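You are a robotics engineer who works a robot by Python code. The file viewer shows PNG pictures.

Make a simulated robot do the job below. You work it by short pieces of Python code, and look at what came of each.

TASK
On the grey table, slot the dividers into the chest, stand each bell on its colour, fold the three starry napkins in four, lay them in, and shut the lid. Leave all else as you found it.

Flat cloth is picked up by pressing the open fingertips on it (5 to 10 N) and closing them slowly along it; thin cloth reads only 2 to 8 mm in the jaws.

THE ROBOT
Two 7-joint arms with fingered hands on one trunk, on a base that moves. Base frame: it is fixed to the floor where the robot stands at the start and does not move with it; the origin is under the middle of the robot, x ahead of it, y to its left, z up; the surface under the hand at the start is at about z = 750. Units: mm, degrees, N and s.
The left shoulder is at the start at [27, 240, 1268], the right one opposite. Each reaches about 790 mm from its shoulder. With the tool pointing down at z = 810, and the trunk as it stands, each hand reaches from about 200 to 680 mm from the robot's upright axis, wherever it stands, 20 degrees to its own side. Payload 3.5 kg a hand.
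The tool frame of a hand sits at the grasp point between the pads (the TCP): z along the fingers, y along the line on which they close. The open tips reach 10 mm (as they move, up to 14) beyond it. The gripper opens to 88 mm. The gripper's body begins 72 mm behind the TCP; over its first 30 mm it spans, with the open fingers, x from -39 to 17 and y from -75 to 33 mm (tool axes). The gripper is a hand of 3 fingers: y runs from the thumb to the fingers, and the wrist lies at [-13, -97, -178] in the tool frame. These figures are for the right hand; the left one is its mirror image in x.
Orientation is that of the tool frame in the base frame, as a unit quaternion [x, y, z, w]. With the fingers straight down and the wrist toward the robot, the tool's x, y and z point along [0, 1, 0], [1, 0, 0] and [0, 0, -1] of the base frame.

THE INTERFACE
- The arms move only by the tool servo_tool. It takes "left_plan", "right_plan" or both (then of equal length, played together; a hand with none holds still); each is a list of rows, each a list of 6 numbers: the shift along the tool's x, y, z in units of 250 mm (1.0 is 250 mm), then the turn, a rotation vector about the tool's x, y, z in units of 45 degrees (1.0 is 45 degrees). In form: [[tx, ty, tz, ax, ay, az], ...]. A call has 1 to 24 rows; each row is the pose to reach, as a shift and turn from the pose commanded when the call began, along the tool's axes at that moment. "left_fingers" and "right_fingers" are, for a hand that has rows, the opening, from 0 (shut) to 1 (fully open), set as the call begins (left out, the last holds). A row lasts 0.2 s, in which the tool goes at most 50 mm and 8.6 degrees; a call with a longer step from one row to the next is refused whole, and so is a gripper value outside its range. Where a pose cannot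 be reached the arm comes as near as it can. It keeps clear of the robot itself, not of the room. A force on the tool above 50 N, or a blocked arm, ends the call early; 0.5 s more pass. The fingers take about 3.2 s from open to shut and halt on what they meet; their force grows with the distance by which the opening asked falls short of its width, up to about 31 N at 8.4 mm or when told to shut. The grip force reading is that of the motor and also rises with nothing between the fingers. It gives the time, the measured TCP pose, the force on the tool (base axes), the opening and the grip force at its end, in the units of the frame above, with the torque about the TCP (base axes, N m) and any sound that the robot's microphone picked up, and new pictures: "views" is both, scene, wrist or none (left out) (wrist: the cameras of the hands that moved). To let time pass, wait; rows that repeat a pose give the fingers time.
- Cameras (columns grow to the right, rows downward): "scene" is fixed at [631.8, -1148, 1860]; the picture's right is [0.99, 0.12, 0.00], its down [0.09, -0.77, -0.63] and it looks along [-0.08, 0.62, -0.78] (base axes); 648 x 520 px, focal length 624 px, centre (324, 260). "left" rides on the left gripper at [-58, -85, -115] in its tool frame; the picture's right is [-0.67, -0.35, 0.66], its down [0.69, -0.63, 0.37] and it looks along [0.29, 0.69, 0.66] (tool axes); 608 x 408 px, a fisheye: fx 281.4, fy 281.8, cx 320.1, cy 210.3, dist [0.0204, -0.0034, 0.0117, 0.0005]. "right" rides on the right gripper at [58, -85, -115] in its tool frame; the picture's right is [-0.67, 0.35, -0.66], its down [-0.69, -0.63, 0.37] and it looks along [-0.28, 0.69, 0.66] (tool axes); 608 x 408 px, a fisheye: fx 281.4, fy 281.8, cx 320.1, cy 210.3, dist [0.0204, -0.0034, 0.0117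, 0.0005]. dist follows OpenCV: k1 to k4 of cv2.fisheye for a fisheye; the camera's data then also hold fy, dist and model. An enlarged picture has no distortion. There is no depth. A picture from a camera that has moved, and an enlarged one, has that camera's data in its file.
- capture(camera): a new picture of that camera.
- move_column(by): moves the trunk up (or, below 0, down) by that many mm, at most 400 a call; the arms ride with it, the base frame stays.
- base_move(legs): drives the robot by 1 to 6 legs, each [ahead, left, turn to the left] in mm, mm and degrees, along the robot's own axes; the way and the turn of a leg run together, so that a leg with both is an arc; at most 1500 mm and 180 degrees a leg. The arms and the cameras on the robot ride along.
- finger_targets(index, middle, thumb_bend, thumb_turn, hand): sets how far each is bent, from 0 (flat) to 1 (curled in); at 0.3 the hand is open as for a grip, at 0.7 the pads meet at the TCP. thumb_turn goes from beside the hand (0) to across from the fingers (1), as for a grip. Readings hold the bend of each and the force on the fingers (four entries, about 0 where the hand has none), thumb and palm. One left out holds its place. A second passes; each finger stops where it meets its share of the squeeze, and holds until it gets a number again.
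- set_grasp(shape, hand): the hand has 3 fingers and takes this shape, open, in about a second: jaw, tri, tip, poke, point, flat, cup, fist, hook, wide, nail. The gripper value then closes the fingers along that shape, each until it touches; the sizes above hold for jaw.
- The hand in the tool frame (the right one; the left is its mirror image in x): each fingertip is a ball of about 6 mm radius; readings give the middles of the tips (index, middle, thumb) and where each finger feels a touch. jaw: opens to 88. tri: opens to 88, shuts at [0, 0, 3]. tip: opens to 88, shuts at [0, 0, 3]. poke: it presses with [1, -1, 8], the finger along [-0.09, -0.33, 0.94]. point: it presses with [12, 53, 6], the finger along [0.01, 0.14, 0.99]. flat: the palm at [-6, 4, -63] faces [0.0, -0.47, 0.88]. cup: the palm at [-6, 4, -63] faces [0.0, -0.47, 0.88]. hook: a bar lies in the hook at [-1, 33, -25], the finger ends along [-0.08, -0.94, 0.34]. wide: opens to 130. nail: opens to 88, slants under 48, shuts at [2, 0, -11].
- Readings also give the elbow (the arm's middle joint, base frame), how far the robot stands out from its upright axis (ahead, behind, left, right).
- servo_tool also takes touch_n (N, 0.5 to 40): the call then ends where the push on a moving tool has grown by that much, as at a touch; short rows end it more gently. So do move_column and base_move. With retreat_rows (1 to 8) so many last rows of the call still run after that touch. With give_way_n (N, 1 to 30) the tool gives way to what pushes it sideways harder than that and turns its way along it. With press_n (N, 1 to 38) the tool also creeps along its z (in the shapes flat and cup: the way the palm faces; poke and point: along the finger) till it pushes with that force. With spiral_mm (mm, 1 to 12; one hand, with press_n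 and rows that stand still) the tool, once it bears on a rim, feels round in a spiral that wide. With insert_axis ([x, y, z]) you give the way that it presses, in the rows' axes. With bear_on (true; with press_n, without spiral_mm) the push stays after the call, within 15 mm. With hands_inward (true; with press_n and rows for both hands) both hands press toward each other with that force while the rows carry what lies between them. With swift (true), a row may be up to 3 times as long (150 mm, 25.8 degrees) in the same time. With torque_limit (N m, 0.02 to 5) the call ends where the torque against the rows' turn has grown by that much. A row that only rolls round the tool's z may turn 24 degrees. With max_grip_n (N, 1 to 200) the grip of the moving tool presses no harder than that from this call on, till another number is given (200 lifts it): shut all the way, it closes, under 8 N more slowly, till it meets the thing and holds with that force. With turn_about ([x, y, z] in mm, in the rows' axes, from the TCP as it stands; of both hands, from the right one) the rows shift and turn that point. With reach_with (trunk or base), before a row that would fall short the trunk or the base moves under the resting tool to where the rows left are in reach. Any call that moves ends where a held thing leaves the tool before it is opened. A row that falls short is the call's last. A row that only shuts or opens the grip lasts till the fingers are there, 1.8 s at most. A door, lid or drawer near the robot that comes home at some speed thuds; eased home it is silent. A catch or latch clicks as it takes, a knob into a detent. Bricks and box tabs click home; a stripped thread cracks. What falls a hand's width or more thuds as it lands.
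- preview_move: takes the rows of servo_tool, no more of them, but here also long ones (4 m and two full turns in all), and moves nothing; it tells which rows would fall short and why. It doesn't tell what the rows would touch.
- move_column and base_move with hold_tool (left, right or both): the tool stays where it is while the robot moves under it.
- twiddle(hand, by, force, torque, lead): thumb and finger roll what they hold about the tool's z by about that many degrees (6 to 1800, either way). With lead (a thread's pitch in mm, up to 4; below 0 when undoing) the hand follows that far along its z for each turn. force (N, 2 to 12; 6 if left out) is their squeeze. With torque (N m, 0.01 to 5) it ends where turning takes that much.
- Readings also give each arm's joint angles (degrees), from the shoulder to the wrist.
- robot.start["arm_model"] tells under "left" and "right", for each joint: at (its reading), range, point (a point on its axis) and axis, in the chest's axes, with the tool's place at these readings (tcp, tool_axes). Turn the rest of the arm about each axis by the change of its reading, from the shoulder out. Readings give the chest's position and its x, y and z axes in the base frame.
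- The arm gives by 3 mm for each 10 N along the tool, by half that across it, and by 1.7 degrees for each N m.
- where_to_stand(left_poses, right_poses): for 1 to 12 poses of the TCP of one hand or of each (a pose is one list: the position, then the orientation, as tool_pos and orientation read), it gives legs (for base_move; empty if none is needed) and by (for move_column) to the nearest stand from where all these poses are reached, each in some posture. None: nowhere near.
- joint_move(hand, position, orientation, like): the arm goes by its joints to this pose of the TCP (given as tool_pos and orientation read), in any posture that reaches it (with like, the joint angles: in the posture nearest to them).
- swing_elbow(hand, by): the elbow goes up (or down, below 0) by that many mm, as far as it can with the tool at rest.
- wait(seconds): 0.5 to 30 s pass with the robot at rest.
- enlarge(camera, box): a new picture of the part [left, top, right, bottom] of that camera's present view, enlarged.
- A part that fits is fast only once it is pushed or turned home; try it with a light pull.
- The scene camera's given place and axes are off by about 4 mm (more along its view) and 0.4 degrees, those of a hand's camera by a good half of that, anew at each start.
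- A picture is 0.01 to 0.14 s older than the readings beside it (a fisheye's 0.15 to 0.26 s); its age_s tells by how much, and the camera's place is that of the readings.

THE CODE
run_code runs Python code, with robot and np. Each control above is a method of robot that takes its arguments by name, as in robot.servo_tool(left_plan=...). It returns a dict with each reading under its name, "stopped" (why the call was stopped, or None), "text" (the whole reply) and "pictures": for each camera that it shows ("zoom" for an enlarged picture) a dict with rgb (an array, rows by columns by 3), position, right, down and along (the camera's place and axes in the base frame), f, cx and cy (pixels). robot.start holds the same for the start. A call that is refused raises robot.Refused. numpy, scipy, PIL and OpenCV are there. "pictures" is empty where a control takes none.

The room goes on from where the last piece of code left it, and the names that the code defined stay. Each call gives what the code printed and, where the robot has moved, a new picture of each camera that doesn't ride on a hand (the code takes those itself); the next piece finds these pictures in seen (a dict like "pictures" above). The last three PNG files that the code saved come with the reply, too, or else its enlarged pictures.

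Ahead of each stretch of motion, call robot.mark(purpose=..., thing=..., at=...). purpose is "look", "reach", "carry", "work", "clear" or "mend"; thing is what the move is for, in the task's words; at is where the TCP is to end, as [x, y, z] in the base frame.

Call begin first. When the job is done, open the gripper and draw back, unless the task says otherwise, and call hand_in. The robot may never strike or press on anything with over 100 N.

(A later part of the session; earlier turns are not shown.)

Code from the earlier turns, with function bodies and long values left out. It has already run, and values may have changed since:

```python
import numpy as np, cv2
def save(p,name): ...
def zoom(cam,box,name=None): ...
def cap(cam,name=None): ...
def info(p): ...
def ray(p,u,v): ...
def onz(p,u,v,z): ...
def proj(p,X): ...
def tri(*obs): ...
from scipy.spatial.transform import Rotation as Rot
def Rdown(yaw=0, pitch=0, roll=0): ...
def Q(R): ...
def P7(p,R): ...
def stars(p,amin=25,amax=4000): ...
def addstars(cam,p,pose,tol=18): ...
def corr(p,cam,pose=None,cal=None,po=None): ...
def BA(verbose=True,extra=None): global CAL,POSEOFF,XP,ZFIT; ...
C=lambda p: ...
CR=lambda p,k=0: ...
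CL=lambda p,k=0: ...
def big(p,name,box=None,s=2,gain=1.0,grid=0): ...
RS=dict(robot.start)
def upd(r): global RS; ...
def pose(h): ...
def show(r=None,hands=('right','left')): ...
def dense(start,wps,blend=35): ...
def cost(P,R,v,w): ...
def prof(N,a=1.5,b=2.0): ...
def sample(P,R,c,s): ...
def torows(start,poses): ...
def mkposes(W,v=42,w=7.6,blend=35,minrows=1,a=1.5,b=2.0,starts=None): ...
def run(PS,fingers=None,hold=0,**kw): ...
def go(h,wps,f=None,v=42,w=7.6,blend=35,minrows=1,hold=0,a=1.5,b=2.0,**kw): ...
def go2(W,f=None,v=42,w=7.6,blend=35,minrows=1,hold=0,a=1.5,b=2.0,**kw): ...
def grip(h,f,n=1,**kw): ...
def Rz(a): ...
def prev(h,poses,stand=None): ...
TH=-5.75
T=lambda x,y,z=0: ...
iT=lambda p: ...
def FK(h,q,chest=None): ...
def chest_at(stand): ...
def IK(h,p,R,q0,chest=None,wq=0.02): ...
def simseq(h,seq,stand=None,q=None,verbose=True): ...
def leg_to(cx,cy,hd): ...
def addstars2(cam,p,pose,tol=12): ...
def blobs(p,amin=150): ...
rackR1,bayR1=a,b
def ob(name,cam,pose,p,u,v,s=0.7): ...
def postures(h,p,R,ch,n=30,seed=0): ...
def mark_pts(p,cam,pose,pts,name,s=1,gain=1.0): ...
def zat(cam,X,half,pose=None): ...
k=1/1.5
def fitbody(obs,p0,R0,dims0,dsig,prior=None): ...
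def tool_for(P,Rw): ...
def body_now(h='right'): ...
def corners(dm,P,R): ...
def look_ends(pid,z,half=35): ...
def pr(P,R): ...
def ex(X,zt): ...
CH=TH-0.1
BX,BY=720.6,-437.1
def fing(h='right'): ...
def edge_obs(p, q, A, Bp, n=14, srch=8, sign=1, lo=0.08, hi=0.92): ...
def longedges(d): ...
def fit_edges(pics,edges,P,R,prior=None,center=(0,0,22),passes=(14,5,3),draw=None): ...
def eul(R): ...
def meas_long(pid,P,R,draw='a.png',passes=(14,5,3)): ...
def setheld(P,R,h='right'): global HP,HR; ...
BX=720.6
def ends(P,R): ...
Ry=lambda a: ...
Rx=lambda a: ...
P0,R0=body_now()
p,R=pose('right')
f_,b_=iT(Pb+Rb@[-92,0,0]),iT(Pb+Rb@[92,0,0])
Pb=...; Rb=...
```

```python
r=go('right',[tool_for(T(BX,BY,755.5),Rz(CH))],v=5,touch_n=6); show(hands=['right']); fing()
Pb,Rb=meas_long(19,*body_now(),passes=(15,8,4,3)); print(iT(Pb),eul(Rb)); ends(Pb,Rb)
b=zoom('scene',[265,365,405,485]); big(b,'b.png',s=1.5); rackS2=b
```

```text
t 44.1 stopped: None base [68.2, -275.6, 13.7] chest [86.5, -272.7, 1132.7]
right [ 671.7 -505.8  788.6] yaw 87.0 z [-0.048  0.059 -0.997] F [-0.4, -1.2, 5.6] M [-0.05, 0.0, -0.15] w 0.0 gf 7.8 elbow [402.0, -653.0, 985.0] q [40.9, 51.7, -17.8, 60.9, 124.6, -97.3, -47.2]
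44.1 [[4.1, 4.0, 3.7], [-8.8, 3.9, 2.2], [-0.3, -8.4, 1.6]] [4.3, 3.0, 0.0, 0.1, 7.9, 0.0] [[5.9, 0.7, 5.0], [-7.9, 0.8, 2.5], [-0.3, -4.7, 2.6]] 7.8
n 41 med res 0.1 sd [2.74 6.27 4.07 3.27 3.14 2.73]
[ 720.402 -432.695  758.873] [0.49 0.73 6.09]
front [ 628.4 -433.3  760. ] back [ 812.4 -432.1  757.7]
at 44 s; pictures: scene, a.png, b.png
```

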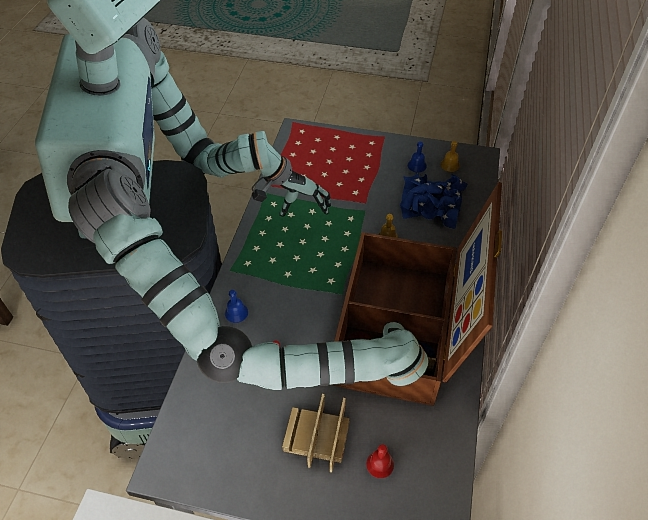

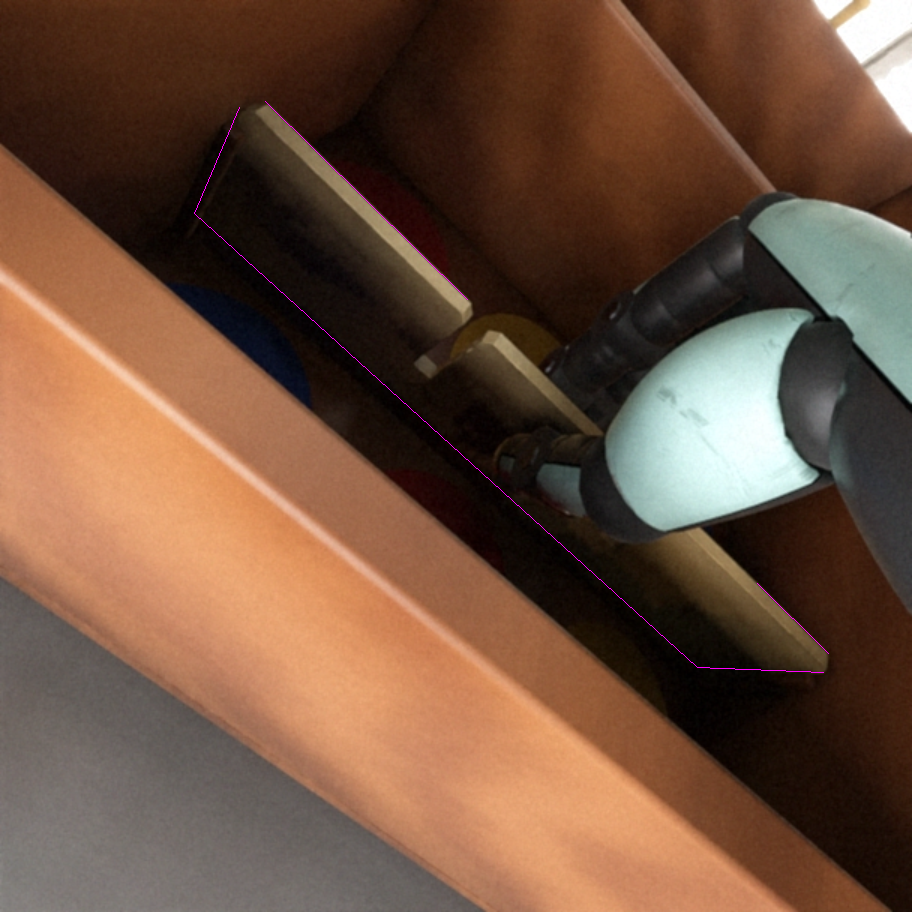

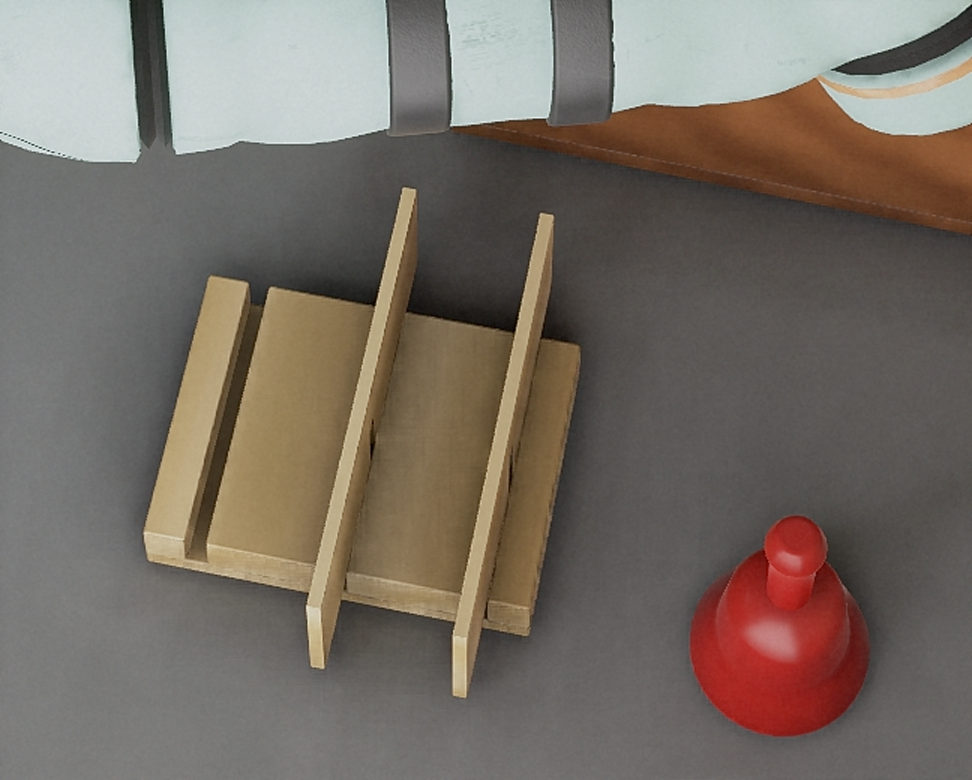

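```python
RS2=C(rackS2); zt=800.5; SC={};SY={}
for n,(a1,a2) in dict(S1=((314,606),(409,189)),S2=((459,637),(546,214))).items():
    A=onz(RS2,a1[0]*k,a1[1]*k,zt);B=onz(RS2,a2[0]*k,a2[1]*k,zt);SC[n]=(A+B)/2;SY[n]=np.degrees(np.arctan2(*(B-A)[[1,0]]))-90;print(n,SC[n],np.linalg.norm(A-B),SY[n])
robot.mark(purpose='clear',thing='long divider',at=[672,-506,880])
p,R=pose('right')
r=run({'right':[(p+[0,0,1],R)]*3},{'right':0.27}); fing()
def spick(n): 
    Rr=Rz(SY[n]); return SC[n]+Rr@np.array([2.0,-24,0])
g=spick('S1'); robot.mark(purpose='reach',thing='short divider',at=[float(g[0]),float(g[1]),788])
p,R=pose('right')
r=go('right',[([p[0],p[1],840],R,10),([p[0]-8,p[1]-5,892],Rdown(TH+80),25),([g[0]+10,g[1]+25,880],Rdown(SY['S1']+10),30),([g[0],g[1],822],Rdown(SY['S1']))],hold=1); show(hands=['right'])
a=zoom('right',[150,100,420,370]); 
mark_pts(a,'right',20,[SC[n]+Rz(SY[n])@np.array([0,s*62.8,0]) for n in SC for s in (-1,0,1)],'a.png',s=1.5)
b=zoom('scene',[325,290,455,394]); big(b,'b.png',s=1.5,gain=1.5); bayS1=b
```

```text
S1 [ 552.711 -677.003  800.5  ] 125.22399416735915 -4.585877848529265
S2 [ 592.478 -680.373  800.5  ] 125.88478081457883 -4.684516844942024
45.1 [[4.1, 13.3, 3.0], [-8.8, 14.4, 3.4], [0.0, -17.1, 2.0]] [0.0, 0.1, 0.0, 0.0, 0.0, 0.0] [[5.9, 0.7, 5.0], [-7.9, 0.8, 2.5], [-0.3, -4.7, 2.6]] 0.0
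t 48.7 stopped: None base [68.2, -275.6, 13.7] chest [85.9, -273.5, 1133.1]
right [ 552.  -699.6  822.3] yaw -4.6 z [ 0.006  0.005 -1.   ] F [-0.1, -0.9, 0.4] M [0.22, 0.02, 0.08] w 24.6 gf 0.0 elbow [178.0, -786.0, 1039.0] q [-23.1, 68.0, 18.9, 113.4, 65.6, -60.8, 51.1]
at 49 s; pictures: scene, a.png, b.png
```

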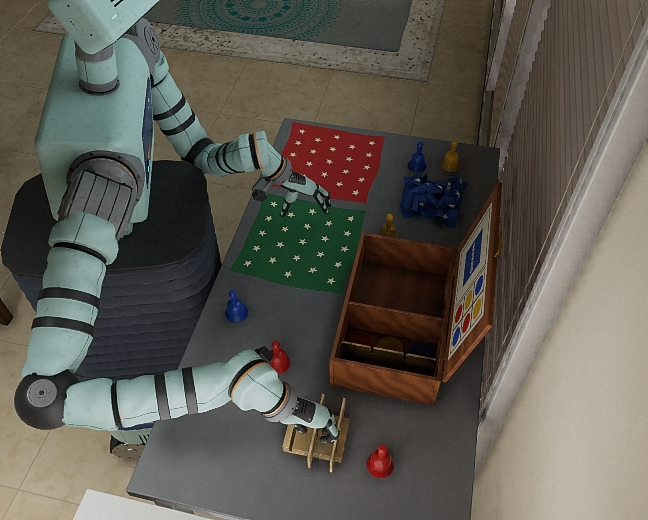

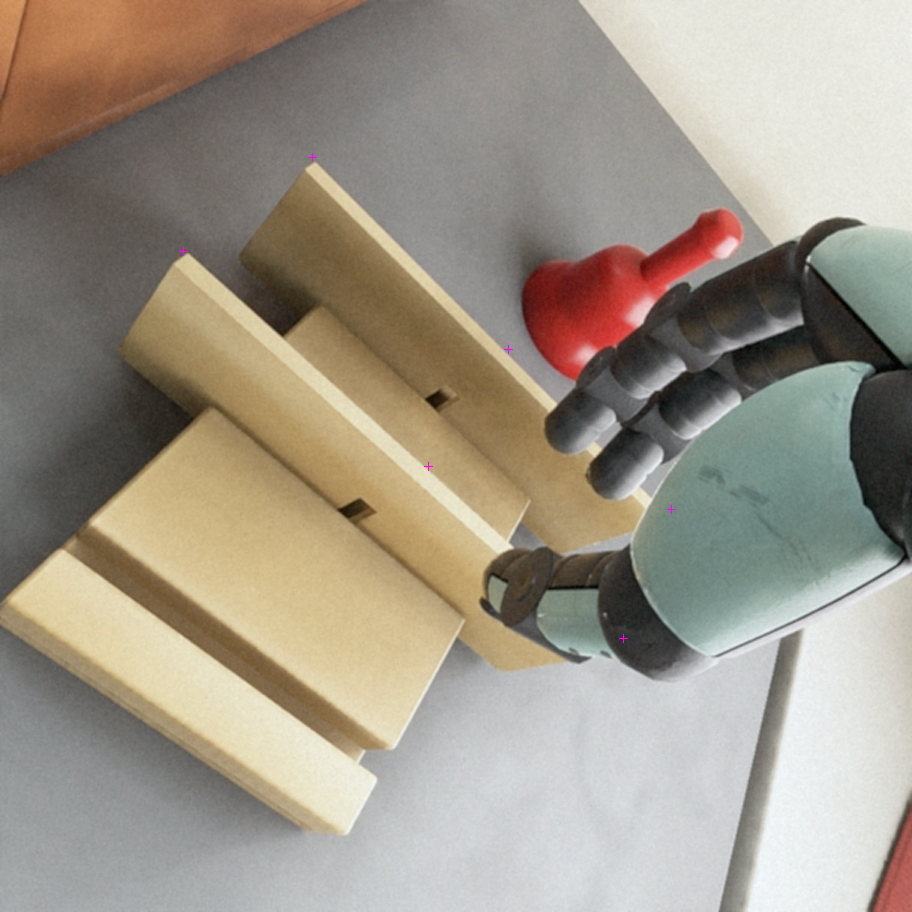

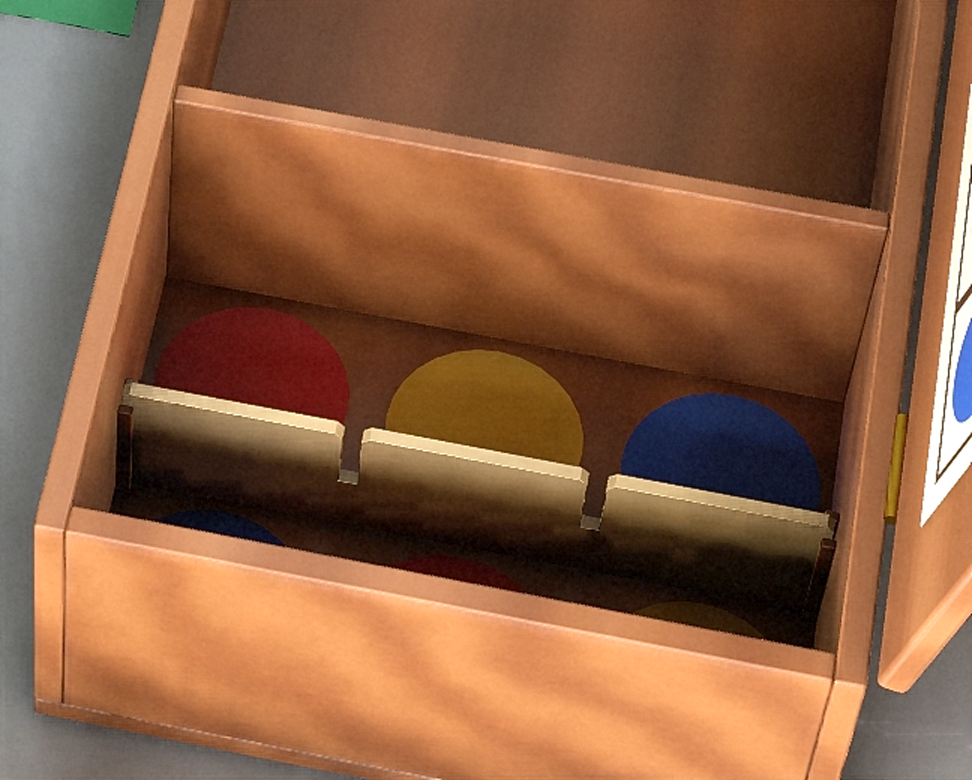

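```python
g=spick('S1')
r=go('right',[([g[0],g[1],787],Rdown(SY['S1']))],f=0.18,v=20,max_grip_n=10)
r=upd(robot.finger_targets(index=0.72,middle=0.72,thumb_bend=0.76,hand='right')); fing(); print(RS['right_bend']); show(hands=['right'])
```

```text
51.0 [[6.0, 7.9, 2.9], [-9.0, 8.3, 2.2], [0.5, -5.5, 2.1]] [2.6, 3.3, 0.0, 0.1, 6.1, 0.0] [[5.9, 4.1, 2.0], [-8.9, 3.6, 1.6], [1.2, -0.3, 1.7]] 6.3
[0.69, 0.69, 0.72, 1.0]
t 51.0 stopped: None base [68.2, -275.6, 13.7] chest [85.6, -273.5, 1133.1]
right [ 552.7 -701.9  786.9] yaw -4.6 z [-0.002 -0.007 -1.   ] F [-1.3, -1.7, 0.8] M [0.28, -0.15, 0.17] w 0.0 gf 6.3 elbow [181.0, -778.0, 1018.0] q [-19.7, 64.9, 13.2, 109.7, 60.8, -58.2, 49.0]
at 51 s; pictures: scene
```

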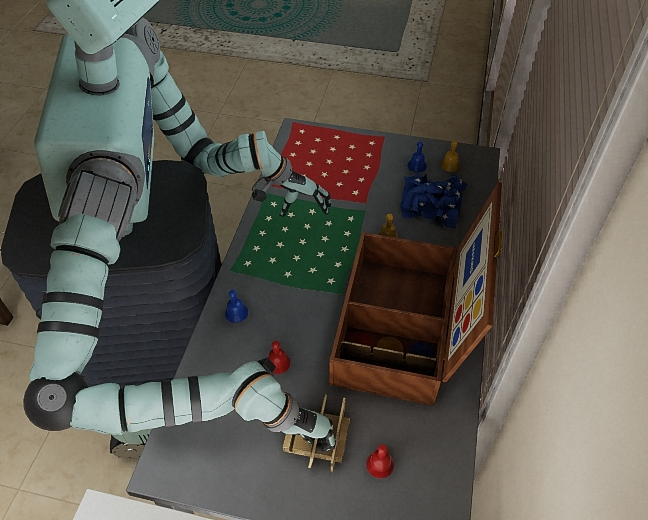

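```python
# short divider frame: x along its length (to the right, -y of the chest), y toward the back, z up, origin bottom centre
def RSh(yaw): return Rz(yaw-90)
p,R=pose('right')
P0=np.array([SC['S1'][0]+2,SC['S1'][1],755.5]); setheld(P0,RSh(SY['S1']))
NB,NF=BX+32.3,BX-32.3
tp,tR=tool_for(T(NB,BY,856),RSh(CH))
robot.mark(purpose='carry',thing='short divider',at=[float(tp[0]),float(tp[1]),789])
r=go('right',[([p[0],p[1],825],R,10),([p[0]+15,p[1]+20,905],None,35),(tp+[0,0,15],tR,12),(tp,tR)],hold=2); fing(); show(hands=['right'])
w=zoom('right',[160,120,420,380]); big(w,'a.png',s=1.5)
B,BR=body_now(); s=zat('scene',B+[0,0,20],45); big(s,'b.png',s=1.5)
```

```text
held [25.2   0.03 31.22] [-0.06  0.41 -0.03]
53.6 [[5.6, 7.6, 4.1], [-8.8, 6.4, 2.2], [0.5, -5.5, 2.1]] [3.4, 2.8, 0.0, 0.0, 6.1, 0.1] [[6.0, 4.5, 3.0], [-7.3, 2.2, 1.8], [0.4, -0.5, 1.4]] 6.7
t 53.6 stopped: None base [68.2, -275.6, 13.7] chest [86.9, -272.8, 1132.5]
right [ 703.2 -534.9  887.6] yaw -6.0 z [-0.003 -0.006 -1.   ] F [-0.3, -0.2, -0.4] M [0.29, -0.05, 0.05] w 0.0 gf 6.7 elbow [378.0, -711.0, 1037.0] q [37.2, 67.6, -22.9, 100.8, 70.0, -88.3, 77.2]
at 54 s; pictures: scene, a.png, b.png
```

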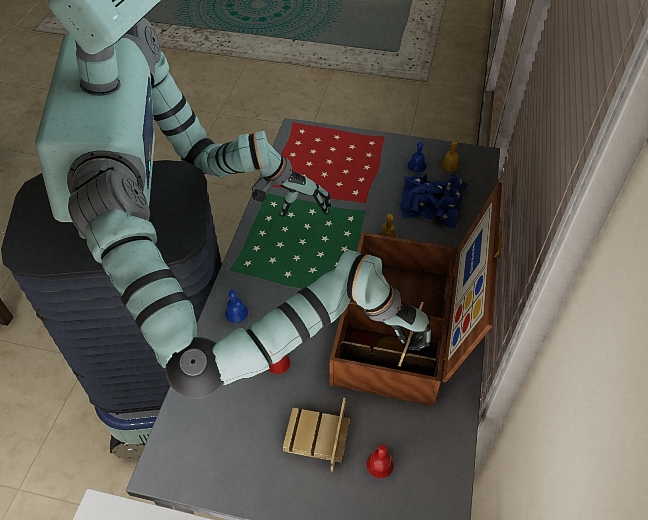

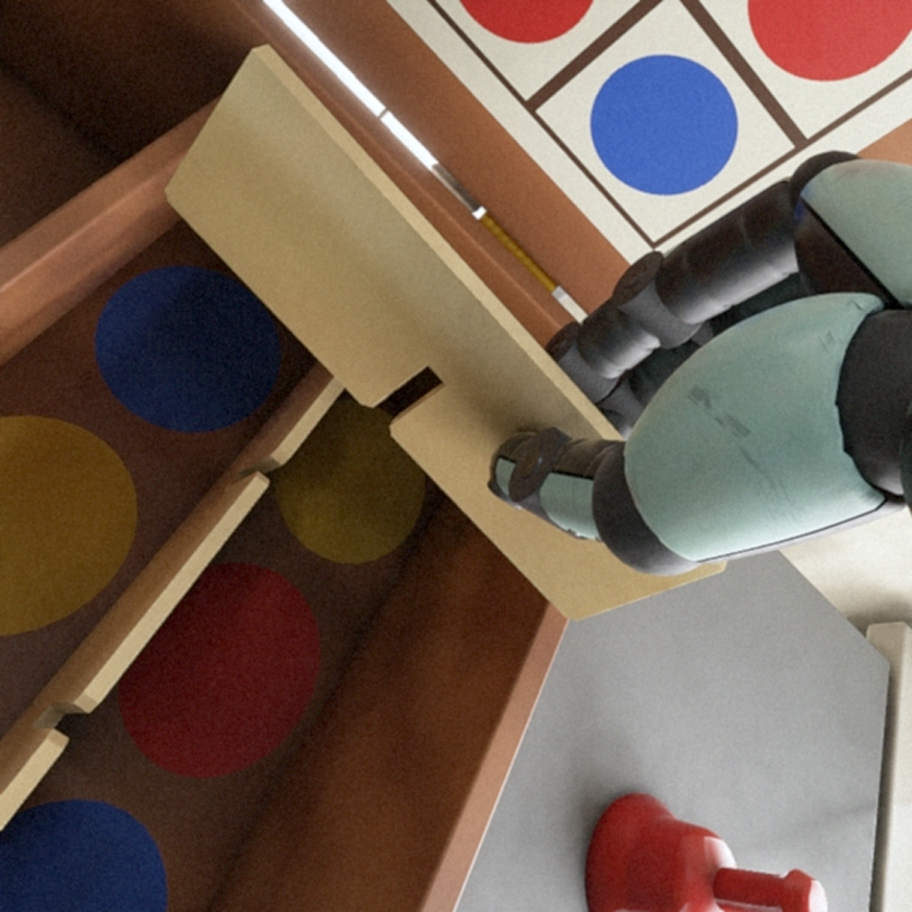

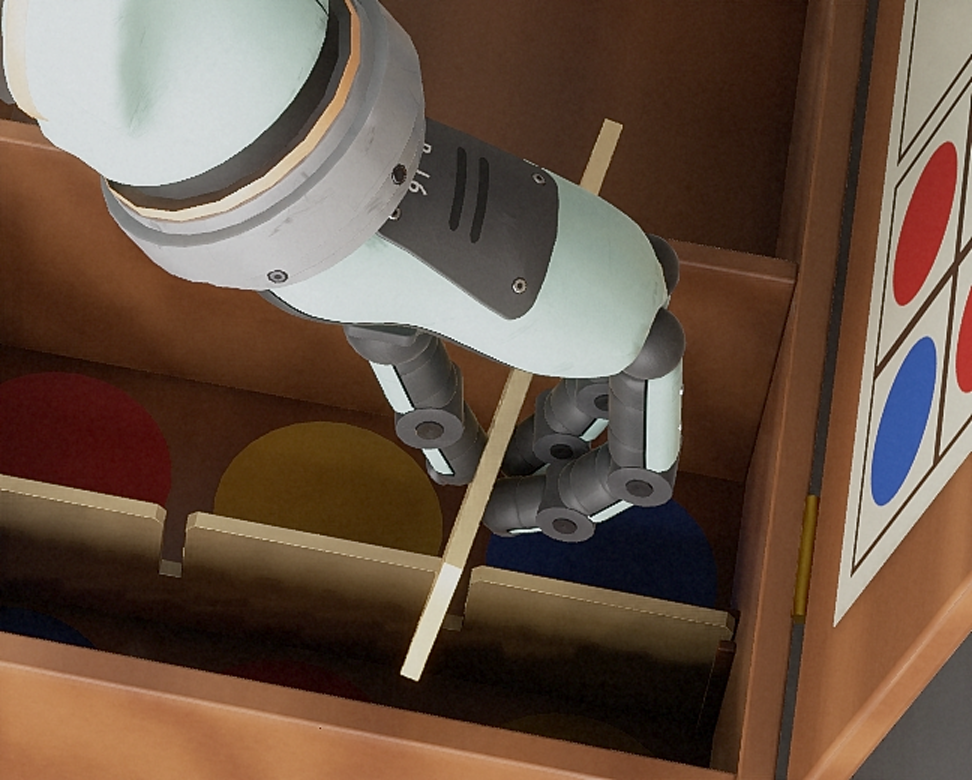

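```python
W,S=CR(w,21),C(s)
obsS=[(W,251*k,49*k,lambda d:[-d[0],-2,d[1]],1),(W,268*k,44*k,lambda d:[-d[0],2,d[1]],1.5),(W,166*k,190*k,lambda d:[-d[0],-2,d[2]],1.5),(W,168*k,200*k,lambda d:[-d[0]+d[2],-2,0],1.5),
(W,427*k,365*k,lambda d:[-d[3],-2,d[4]],1),(W,442*k,383*k,lambda d:[d[3],-2,d[4]],1),(W,568*k,617*k,lambda d:[d[0]-d[2],-2,0],1.5),(W,577*k,620*k,lambda d:[d[0],-2,d[2]],1.5),(W,724*k,571*k,lambda d:[d[0],-2,d[1]],1.5),
(S,605*k,119*k,lambda d:[-d[0],-2,d[1]],1.5),(S,622*k,123*k,lambda d:[-d[0],2,d[1]],1.5),(S,443*k,564*k,lambda d:[d[0],-2,d[1]],1.5),(S,462*k,568*k,lambda d:[d[0],2,d[1]],1.5),(S,401*k,675*k,lambda d:[d[0],-2,d[2]],1.5),(S,418*k,680*k,lambda d:[d[0],2,d[2]],1.5)]
Pb,Rb,ds=fitbody(obsS,B,BR,np.array([62.9,45,2,2.5,22.5]),np.array([.5,1,.5,.3,1]))
def eulS(R): return Rot.from_matrix(RSh(CH).T@R).as_euler('ZYX',degrees=True).round(2)
print(iT(Pb),eulS(Rb),ds)
def shortedges(d):
    L,H,c=d[:3]
    return [([-L+c,-2,0],[-8,-2,0]),([8,-2,0],[L-c,-2,0]),([-L,-2,c],[-L,-2,H]),([L,-2,c],[L,-2,H-8]),([-L,2,H],[15,2,H])]
for nm,(q,u,v) in dict(nb1=(W,271,458),nb2=(W,258,472),nf1=(W,68,702),nf2=(W,54,727),sb=(S,478,566),sf1=(S,159,505),sf2=(S,196,512)).items(): print(nm,iT(onz(q,u*k,v*k,802.3)).round(1))
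BS=C(bayS1)
for u,v in [(339,422),(369,428),(582,467),(613,474)]: print(iT(onz(BS,u*k,v*k,802.3)).round(1))
print('partition',iT(onz(BS,175*k,101*k,846)),iT(onz(BS,886*k,227*k,846)),iT(onz(BS,166*k,279*k,757.3)),'wall',iT(onz(BS,74*k,507*k,848.5)))
print(tri((BS,886*k,227*k),(CR(bayR1,1),421,129)))
```

```text
res [ 0.  -0.2 -0.2 -0.3 -0.3 -0.5  0.2 -0.1 -0.2  0.5  0.7  0.2 -0.3 -0.6
  0.  -0.4  0.1 -1.  -0.3 -0.1 -0.1  1.  -0.3 -0.8 -0.5  0.6 -0.6 -0.3
 -0.1  0.6  0.4 -0.1 -0.6 -0.4  0.2] sd [0.25 0.16 0.38 0.22 0.41 0.16 0.15 0.39 0.26 0.17 0.41]
[ 754.924 -438.857  854.192] [-8.33 -4.62 -5.52] [63.1   44.862  1.681  2.366 22.658]
nb1 [ 754.2 -435.3  802.3]
nb2 [ 749.3 -434.9  802.3]
nf1 [ 690.  -434.   802.3]
nf2 [ 685.5 -435.   802.3]
sb [ 757.  -435.6  802.3]
sf1 [ 684.1 -435.6  802.3]
sf2 [ 692.6 -435.6  802.3]
[ 684.3 -435.6  802.3]
[ 692.3 -435.7  802.3]
[ 748.6 -435.1  802.3]
[ 756.8 -435.4  802.3]
partition [ 626.74  -374.365  846.   ] [ 815.102 -373.14   846.   ] [ 626.101 -373.194  757.3  ] wall [ 626.963 -502.103  848.5  ]
(array([ 773.9, -452.1,  843.4]), [0.7, 0.7])
at 54 s; pictures: none, as the robot has not moved
```

```python
setheld(Pb,Rb); NB,NF,NY=752.7,688.3,-437.5
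def meas_short(pid,P,R,passes=(25,10,4,3)):
    w=zoom('right',[160,120,420,380]); s=zat('scene',P+R@[0,0,20],45); L,H,c=ds[:3]
    # scene: outline of the top and end faces
    E=shortedges(ds); P,R=fit_edges([(w,CR(w,pid))],E,P,R,passes=passes,draw='a.png',prior=(lambda P2,R2,P=P,R=R:np.r_[(P2-P)/3,np.degrees(Rot.from_matrix(R2@R.T).as_rotvec())/4]))
    mark_pts(s,'scene',None,[P+R@np.array(c_) for c_ in ([-L,-2,H],[-L,2,H],[L,-2,H],[L,2,H],[L,-2,c],[L,2,c])],'b.png',s=1.5,gain=1.3)
    return P,R,w,s
r=go('right',[tool_for(T(NB,NY,855),RSh(CH))],v=5,w=4,minrows=3,hold=2); fing()
Pb,Rb,w,s=meas_short(22,*body_now()); print(iT(Pb),eulS(Rb)); setheld(Pb,Rb)
```

```text
held [23.1   1.66 33.27] [ 5.72 -3.87  8.38]
55.1 [[5.6, 7.6, 4.1], [-8.8, 6.4, 2.2], [0.5, -5.5, 2.1]] [3.3, 2.8, 0.0, 0.0, 6.2, 0.0] [[6.2, 3.5, 3.7], [-8.0, 2.3, 1.8], [1.1, -1.3, 2.1]] 6.2
n 70 med res 0.03 sd [0.08 0.06 0.11 0.22 0.16 0.19]
[ 752.099 -437.594  855.117] [ 0.13  0.15 -0.91]
held [23.28  1.05 33.28] [ 6.48 -3.56  8.43]
at 55 s; pictures: scene, a.png, b.png
```

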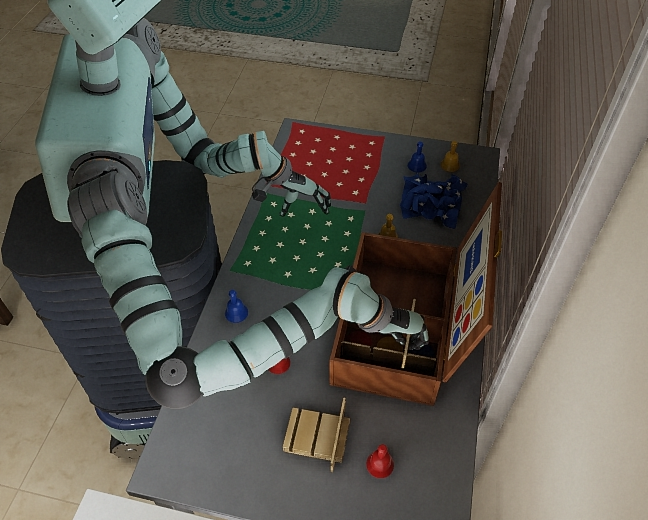

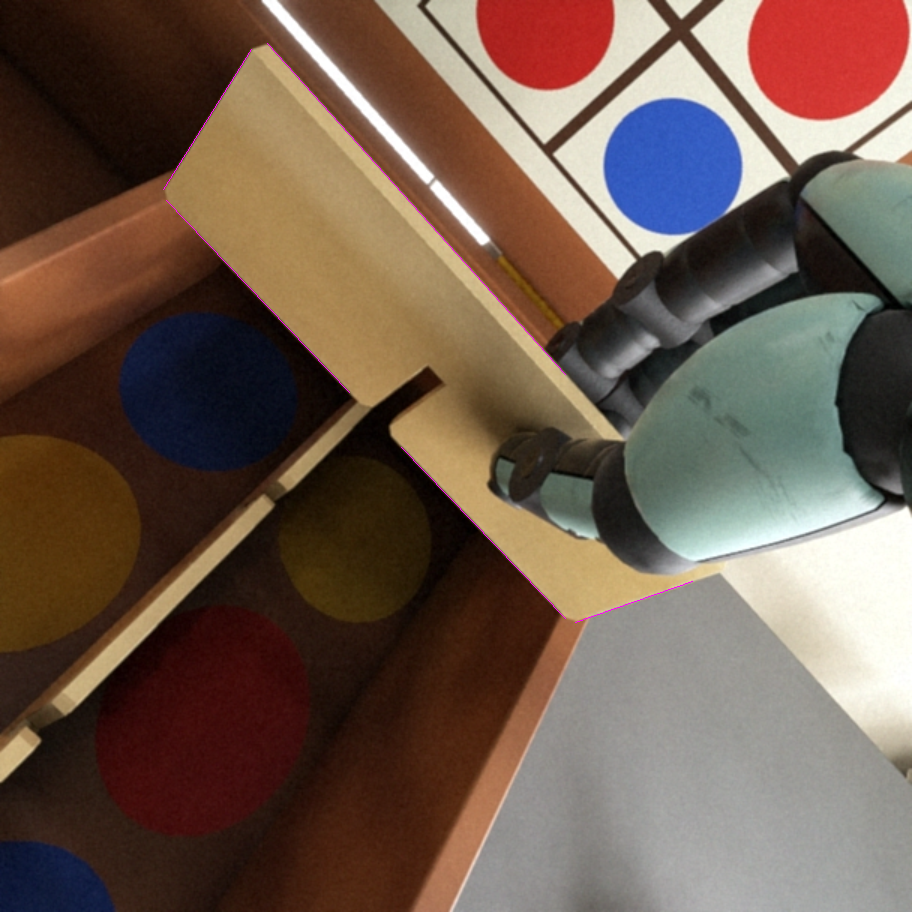

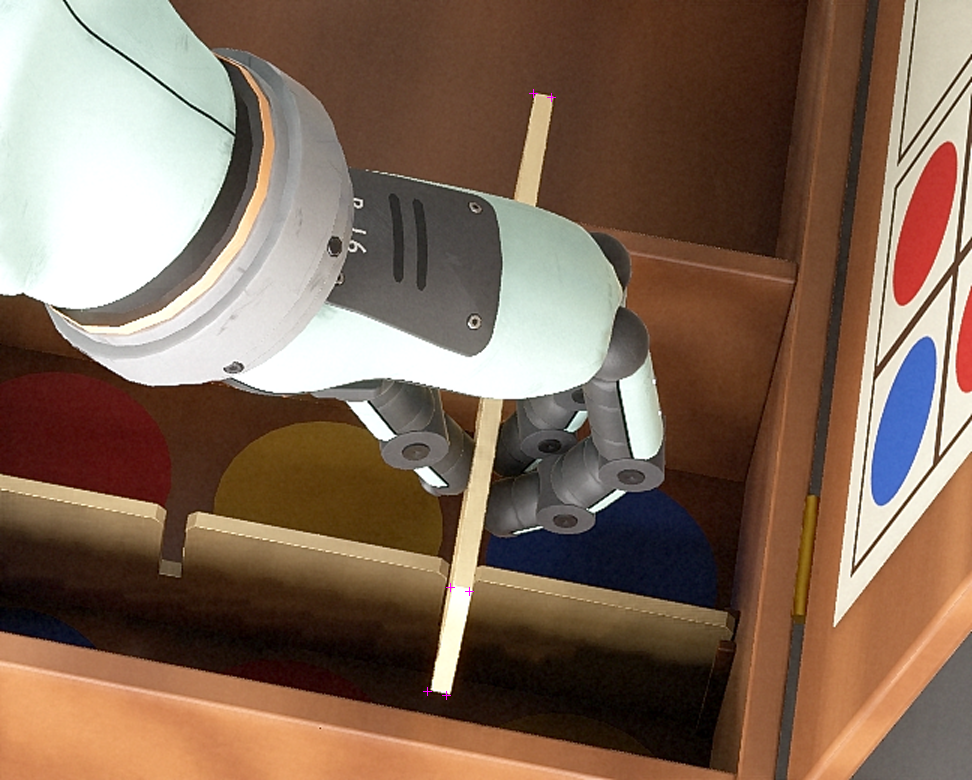

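```python
HP=np.array([23.2,1.6,33.27]); HR=Rot.from_rotvec(np.radians([5.9,-3.75,8.4])).as_matrix()@np.diag([-1,1,-1.])
r=go('right',[tool_for(T(NB,NY,790),RSh(CH))],v=14,a=1,b=1.5); show(hands=['right'])
B,BR=body_now(); print(iT(B),eulS(BR))
r=go('right',[tool_for(T(NB,NY,755.5),RSh(CH))],v=5,touch_n=6); show(hands=['right']); fing()
B,BR=body_now(); print(iT(B),eulS(BR))
w=zoom('right',[160,120,420,380]); big(w,'a.png',s=1.5,gain=1.5); s=zat('scene',B+[0,0,30],45); big(s,'b.png',s=1.5,gain=1.5)
```

```text
t 56.7 stopped: None base [68.2, -275.6, 13.7] chest [86.8, -272.9, 1132.5]
right [ 700.5 -536.3  820.8] yaw 2.5 z [ 0.104  0.066 -0.992] F [-1.2, -0.7, 0.1] M [0.61, -0.1, 0.06] w 0.0 gf 5.9 elbow [342.0, -719.0, 999.0] q [25.2, 63.6, -20.2, 98.9, 55.9, -63.9, 62.1]
[ 752.045 -437.765  789.372] [ 0.13  0.2  -0.02]
t 58.9 stopped: None base [68.2, -275.6, 13.7] chest [86.1, -272.6, 1132.6]
right [ 701.7 -536.   788.7] yaw 2.1 z [ 0.106  0.059 -0.993] F [-0.6, -0.7, 3.3] M [0.42, 0.0, -0.06] w 0.0 gf 6.5 elbow [340.0, -709.0, 981.0] q [24.6, 60.0, -21.7, 95.2, 50.9, -60.6, 60.9]
58.9 [[5.6, 7.6, 4.1], [-8.8, 6.4, 2.2], [1.4, -5.2, 2.4]] [3.5, 3.0, 0.0, 0.0, 6.7, 0.0] [[5.9, 3.3, 2.9], [-8.4, 2.3, 1.2], [1.4, -1.2, 1.8]] 6.5
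[ 753.462 -437.563  757.108] [-0.3  -0.17  0.09]
at 59 s; pictures: scene, a.png, b.png
```

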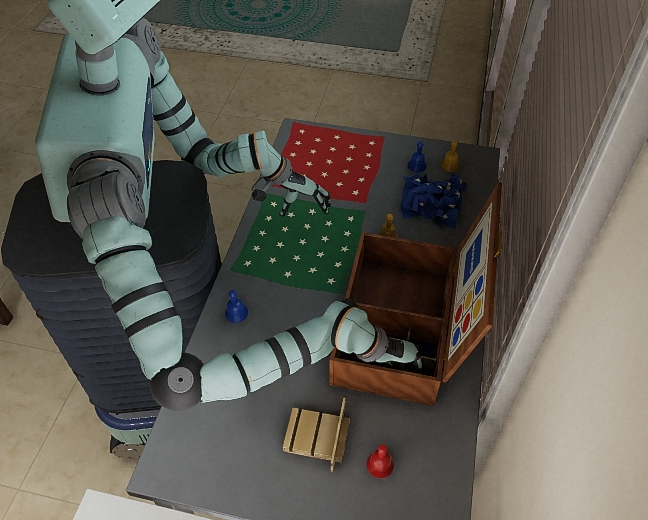

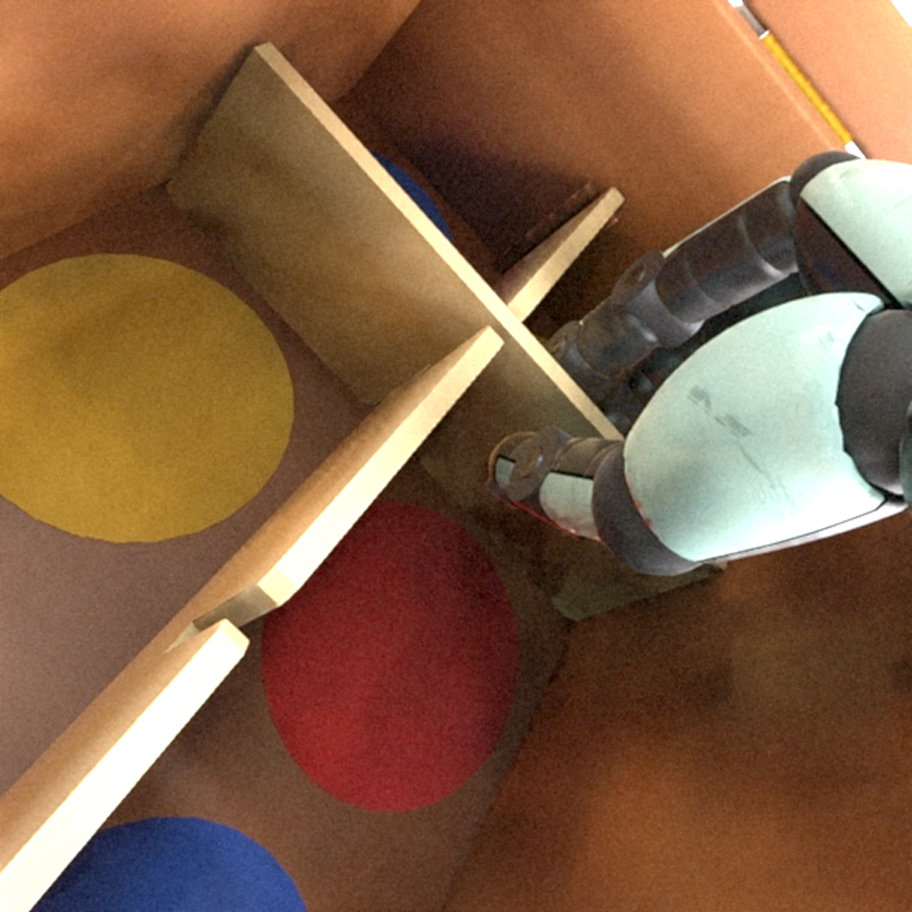

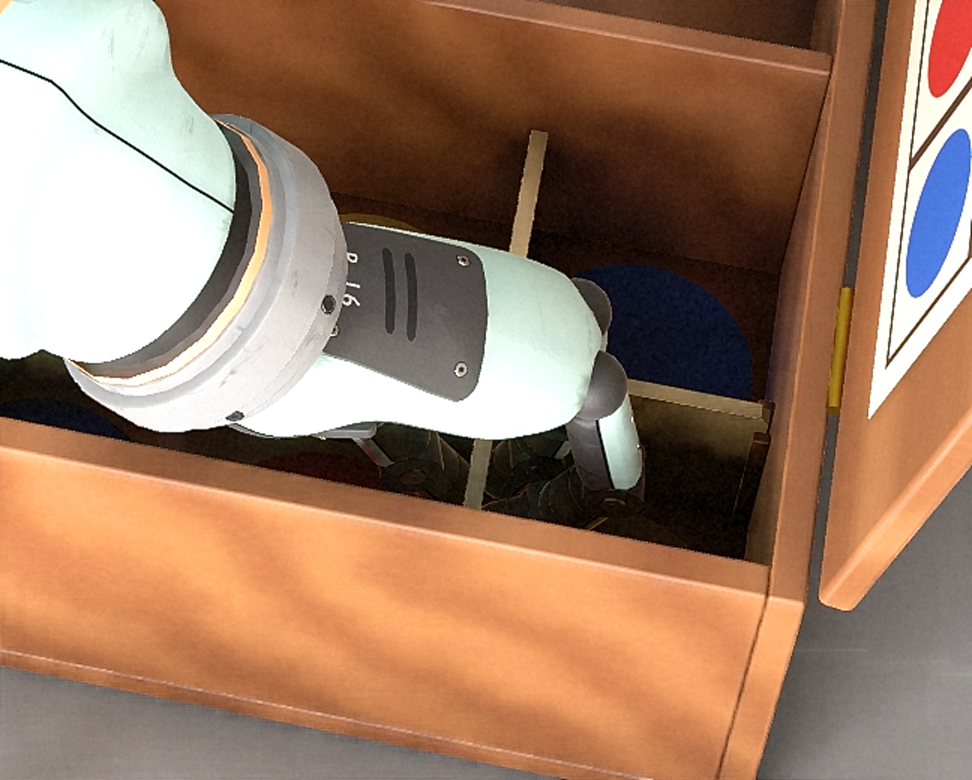

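```python
b=zoom('scene',[265,365,405,485]); big(b,'b.png',s=1.5)
robot.mark(purpose='clear',thing='short divider',at=[701,-536,880])
p,R=pose('right')
r=run({'right':[(p+[0,0,1],R)]*3},{'right':0.25})
g=SC['S2']+Rz(SY['S2'])@np.array([0.5,-24,0]); robot.mark(purpose='reach',thing='short divider',at=[float(g[0]),float(g[1]),790])
p,R=pose('right')
r=go('right',[([p[0],p[1],835],R,10),([p[0]-8,p[1]-10,890],Rdown(TH+3),28),([g[0]+6,g[1]+15,875],Rdown(SY['S2']),30),([g[0],g[1],820],Rdown(SY['S2']))],hold=1); show(hands=['right'])
a=zoom('right',[150,100,420,370]); 
mark_pts(a,'right',23,[SC[n]+Rz(SY[n])@np.array([x_,s*63,0]) for n in ['S2'] for s in (-1,0,1) for x_ in (-2,2)],'a.png',s=1.5)
b=zoom('scene',[325,290,455,394]); big(b,'c.png',s=1.5,gain=1.5)
```

```text
t 62.5 stopped: None base [68.1, -275.6, 13.7] chest [85.6, -273.5, 1133.3]
right [ 591.  -705.1  819.3] yaw -4.5 z [ 0.006 -0.    -1.   ] F [-0.9, -0.6, -0.1] M [0.22, -0.22, -0.01] w 21.8 gf 0.1 elbow [224.0, -790.0, 1071.0] q [-15.4, 78.0, 7.6, 105.1, 66.9, -52.5, 52.6]
at 62 s; pictures: scene, b.png, a.png, c.png
```

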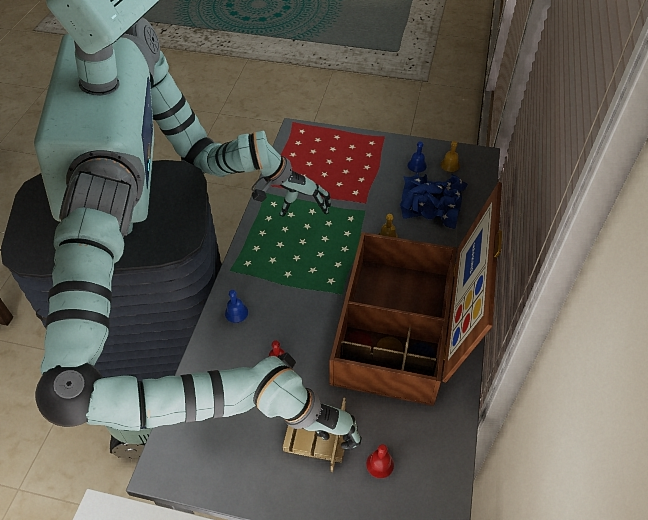

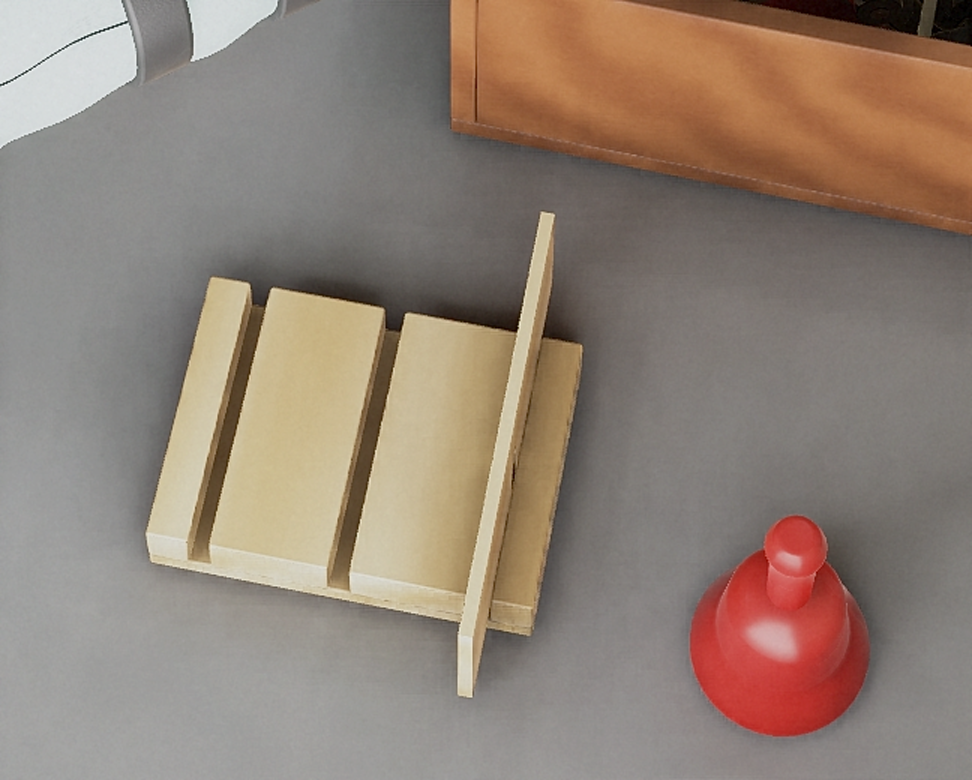

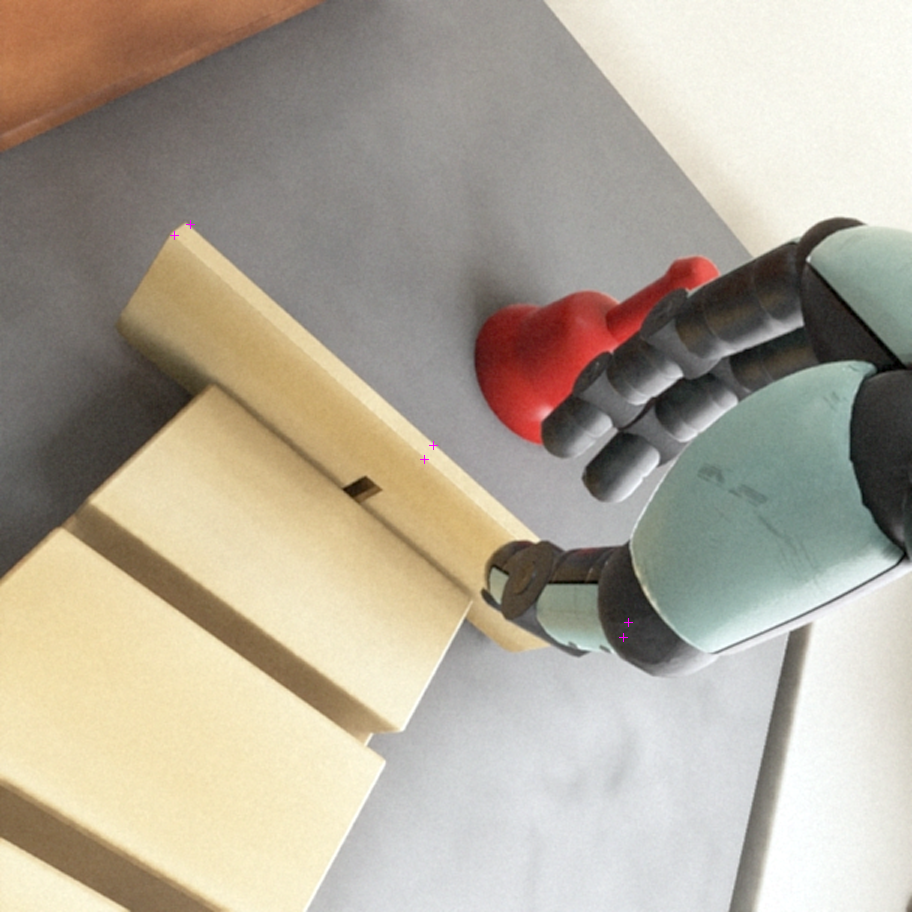

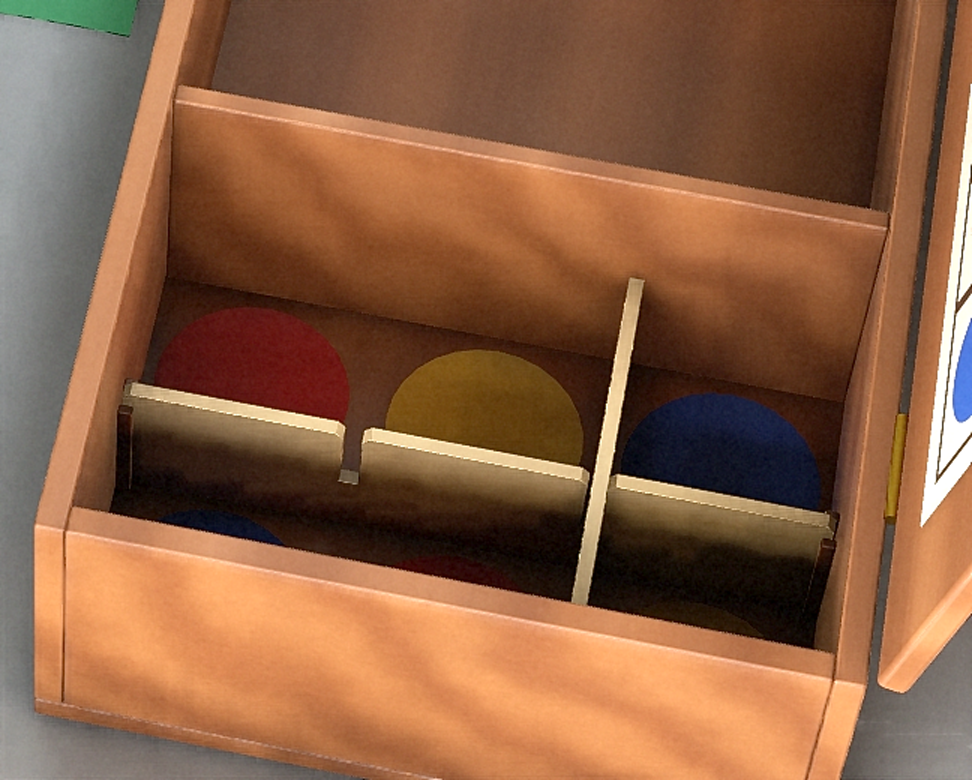

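```python
g=SC['S2']+Rz(SY['S2'])@np.array([0.8,-24,0])
r=go('right',[([g[0],g[1],790],Rdown(SY['S2']+0.5))],f=0.18,v=20,max_grip_n=10)
r=upd(robot.finger_targets(index=0.72,middle=0.72,thumb_bend=0.76,hand='right')); fing()
p,R=pose('right')
P0=np.array([SC['S2'][0]+1,SC['S2'][1],755.5]); setheld(P0,RSh(SY['S2']))
# expect about half of the first one's turn in the pinch
HR=Rot.from_rotvec(np.radians([3,-2,3])).as_matrix()@np.diag([-1,1,-1.]); HP=HP+[-1,0,1]
tp,tR=tool_for(T(NF,NY,858),RSh(CH))
robot.mark(purpose='carry',thing='short divider',at=[float(tp[0]),float(tp[1]),792])
r=go('right',[([p[0],p[1],828],R,10),([p[0]+5,p[1]+20,910],None,35),(tp+[0,0,15],tR,12),(tp,tR)],hold=2); fing(); show(hands=['right'])
w=zoom('right',[160,120,420,380]); big(w,'a.png',s=1.5)
B,BR=body_now(); s=zat('scene',B+[0,0,20],45); big(s,'b.png',s=1.5)
```

```text
64.6 [[4.2, 6.7, 2.6], [-9.1, 7.0, 1.8], [1.5, -4.4, 0.9]] [4.5, 5.3, 0.0, 0.0, 10.0, 0.1] [[5.1, 4.0, 3.2], [-9.1, 3.3, 2.5], [0.7, -0.2, 0.5]] 10.5
held [24.11  0.37 34.79] [-0.32  0.01  0.39]
66.9 [[4.6, 7.9, 2.6], [-8.9, 5.4, 1.2], [1.8, -4.1, 0.7]] [5.5, 4.2, 0.0, 0.1, 9.7, 0.0] [[4.8, 4.9, 3.7], [-7.3, 3.4, -0.1], [1.3, 0.2, 1.2]] 9.9
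t 66.9 stopped: None base [68.2, -275.6, 13.7] chest [86.2, -273.3, 1133.2]
right [ 636.9 -528.2  894. ] yaw -3.1 z [ 0.056  0.031 -0.998] F [-1.0, -1.2, 0.0] M [0.23, -0.07, -0.14] w 0.0 gf 9.9 elbow [332.0, -752.0, 1069.0] q [24.5, 78.3, -19.5, 118.8, 67.1, -81.0, 86.2]
at 67 s; pictures: scene, a.png, b.png
```

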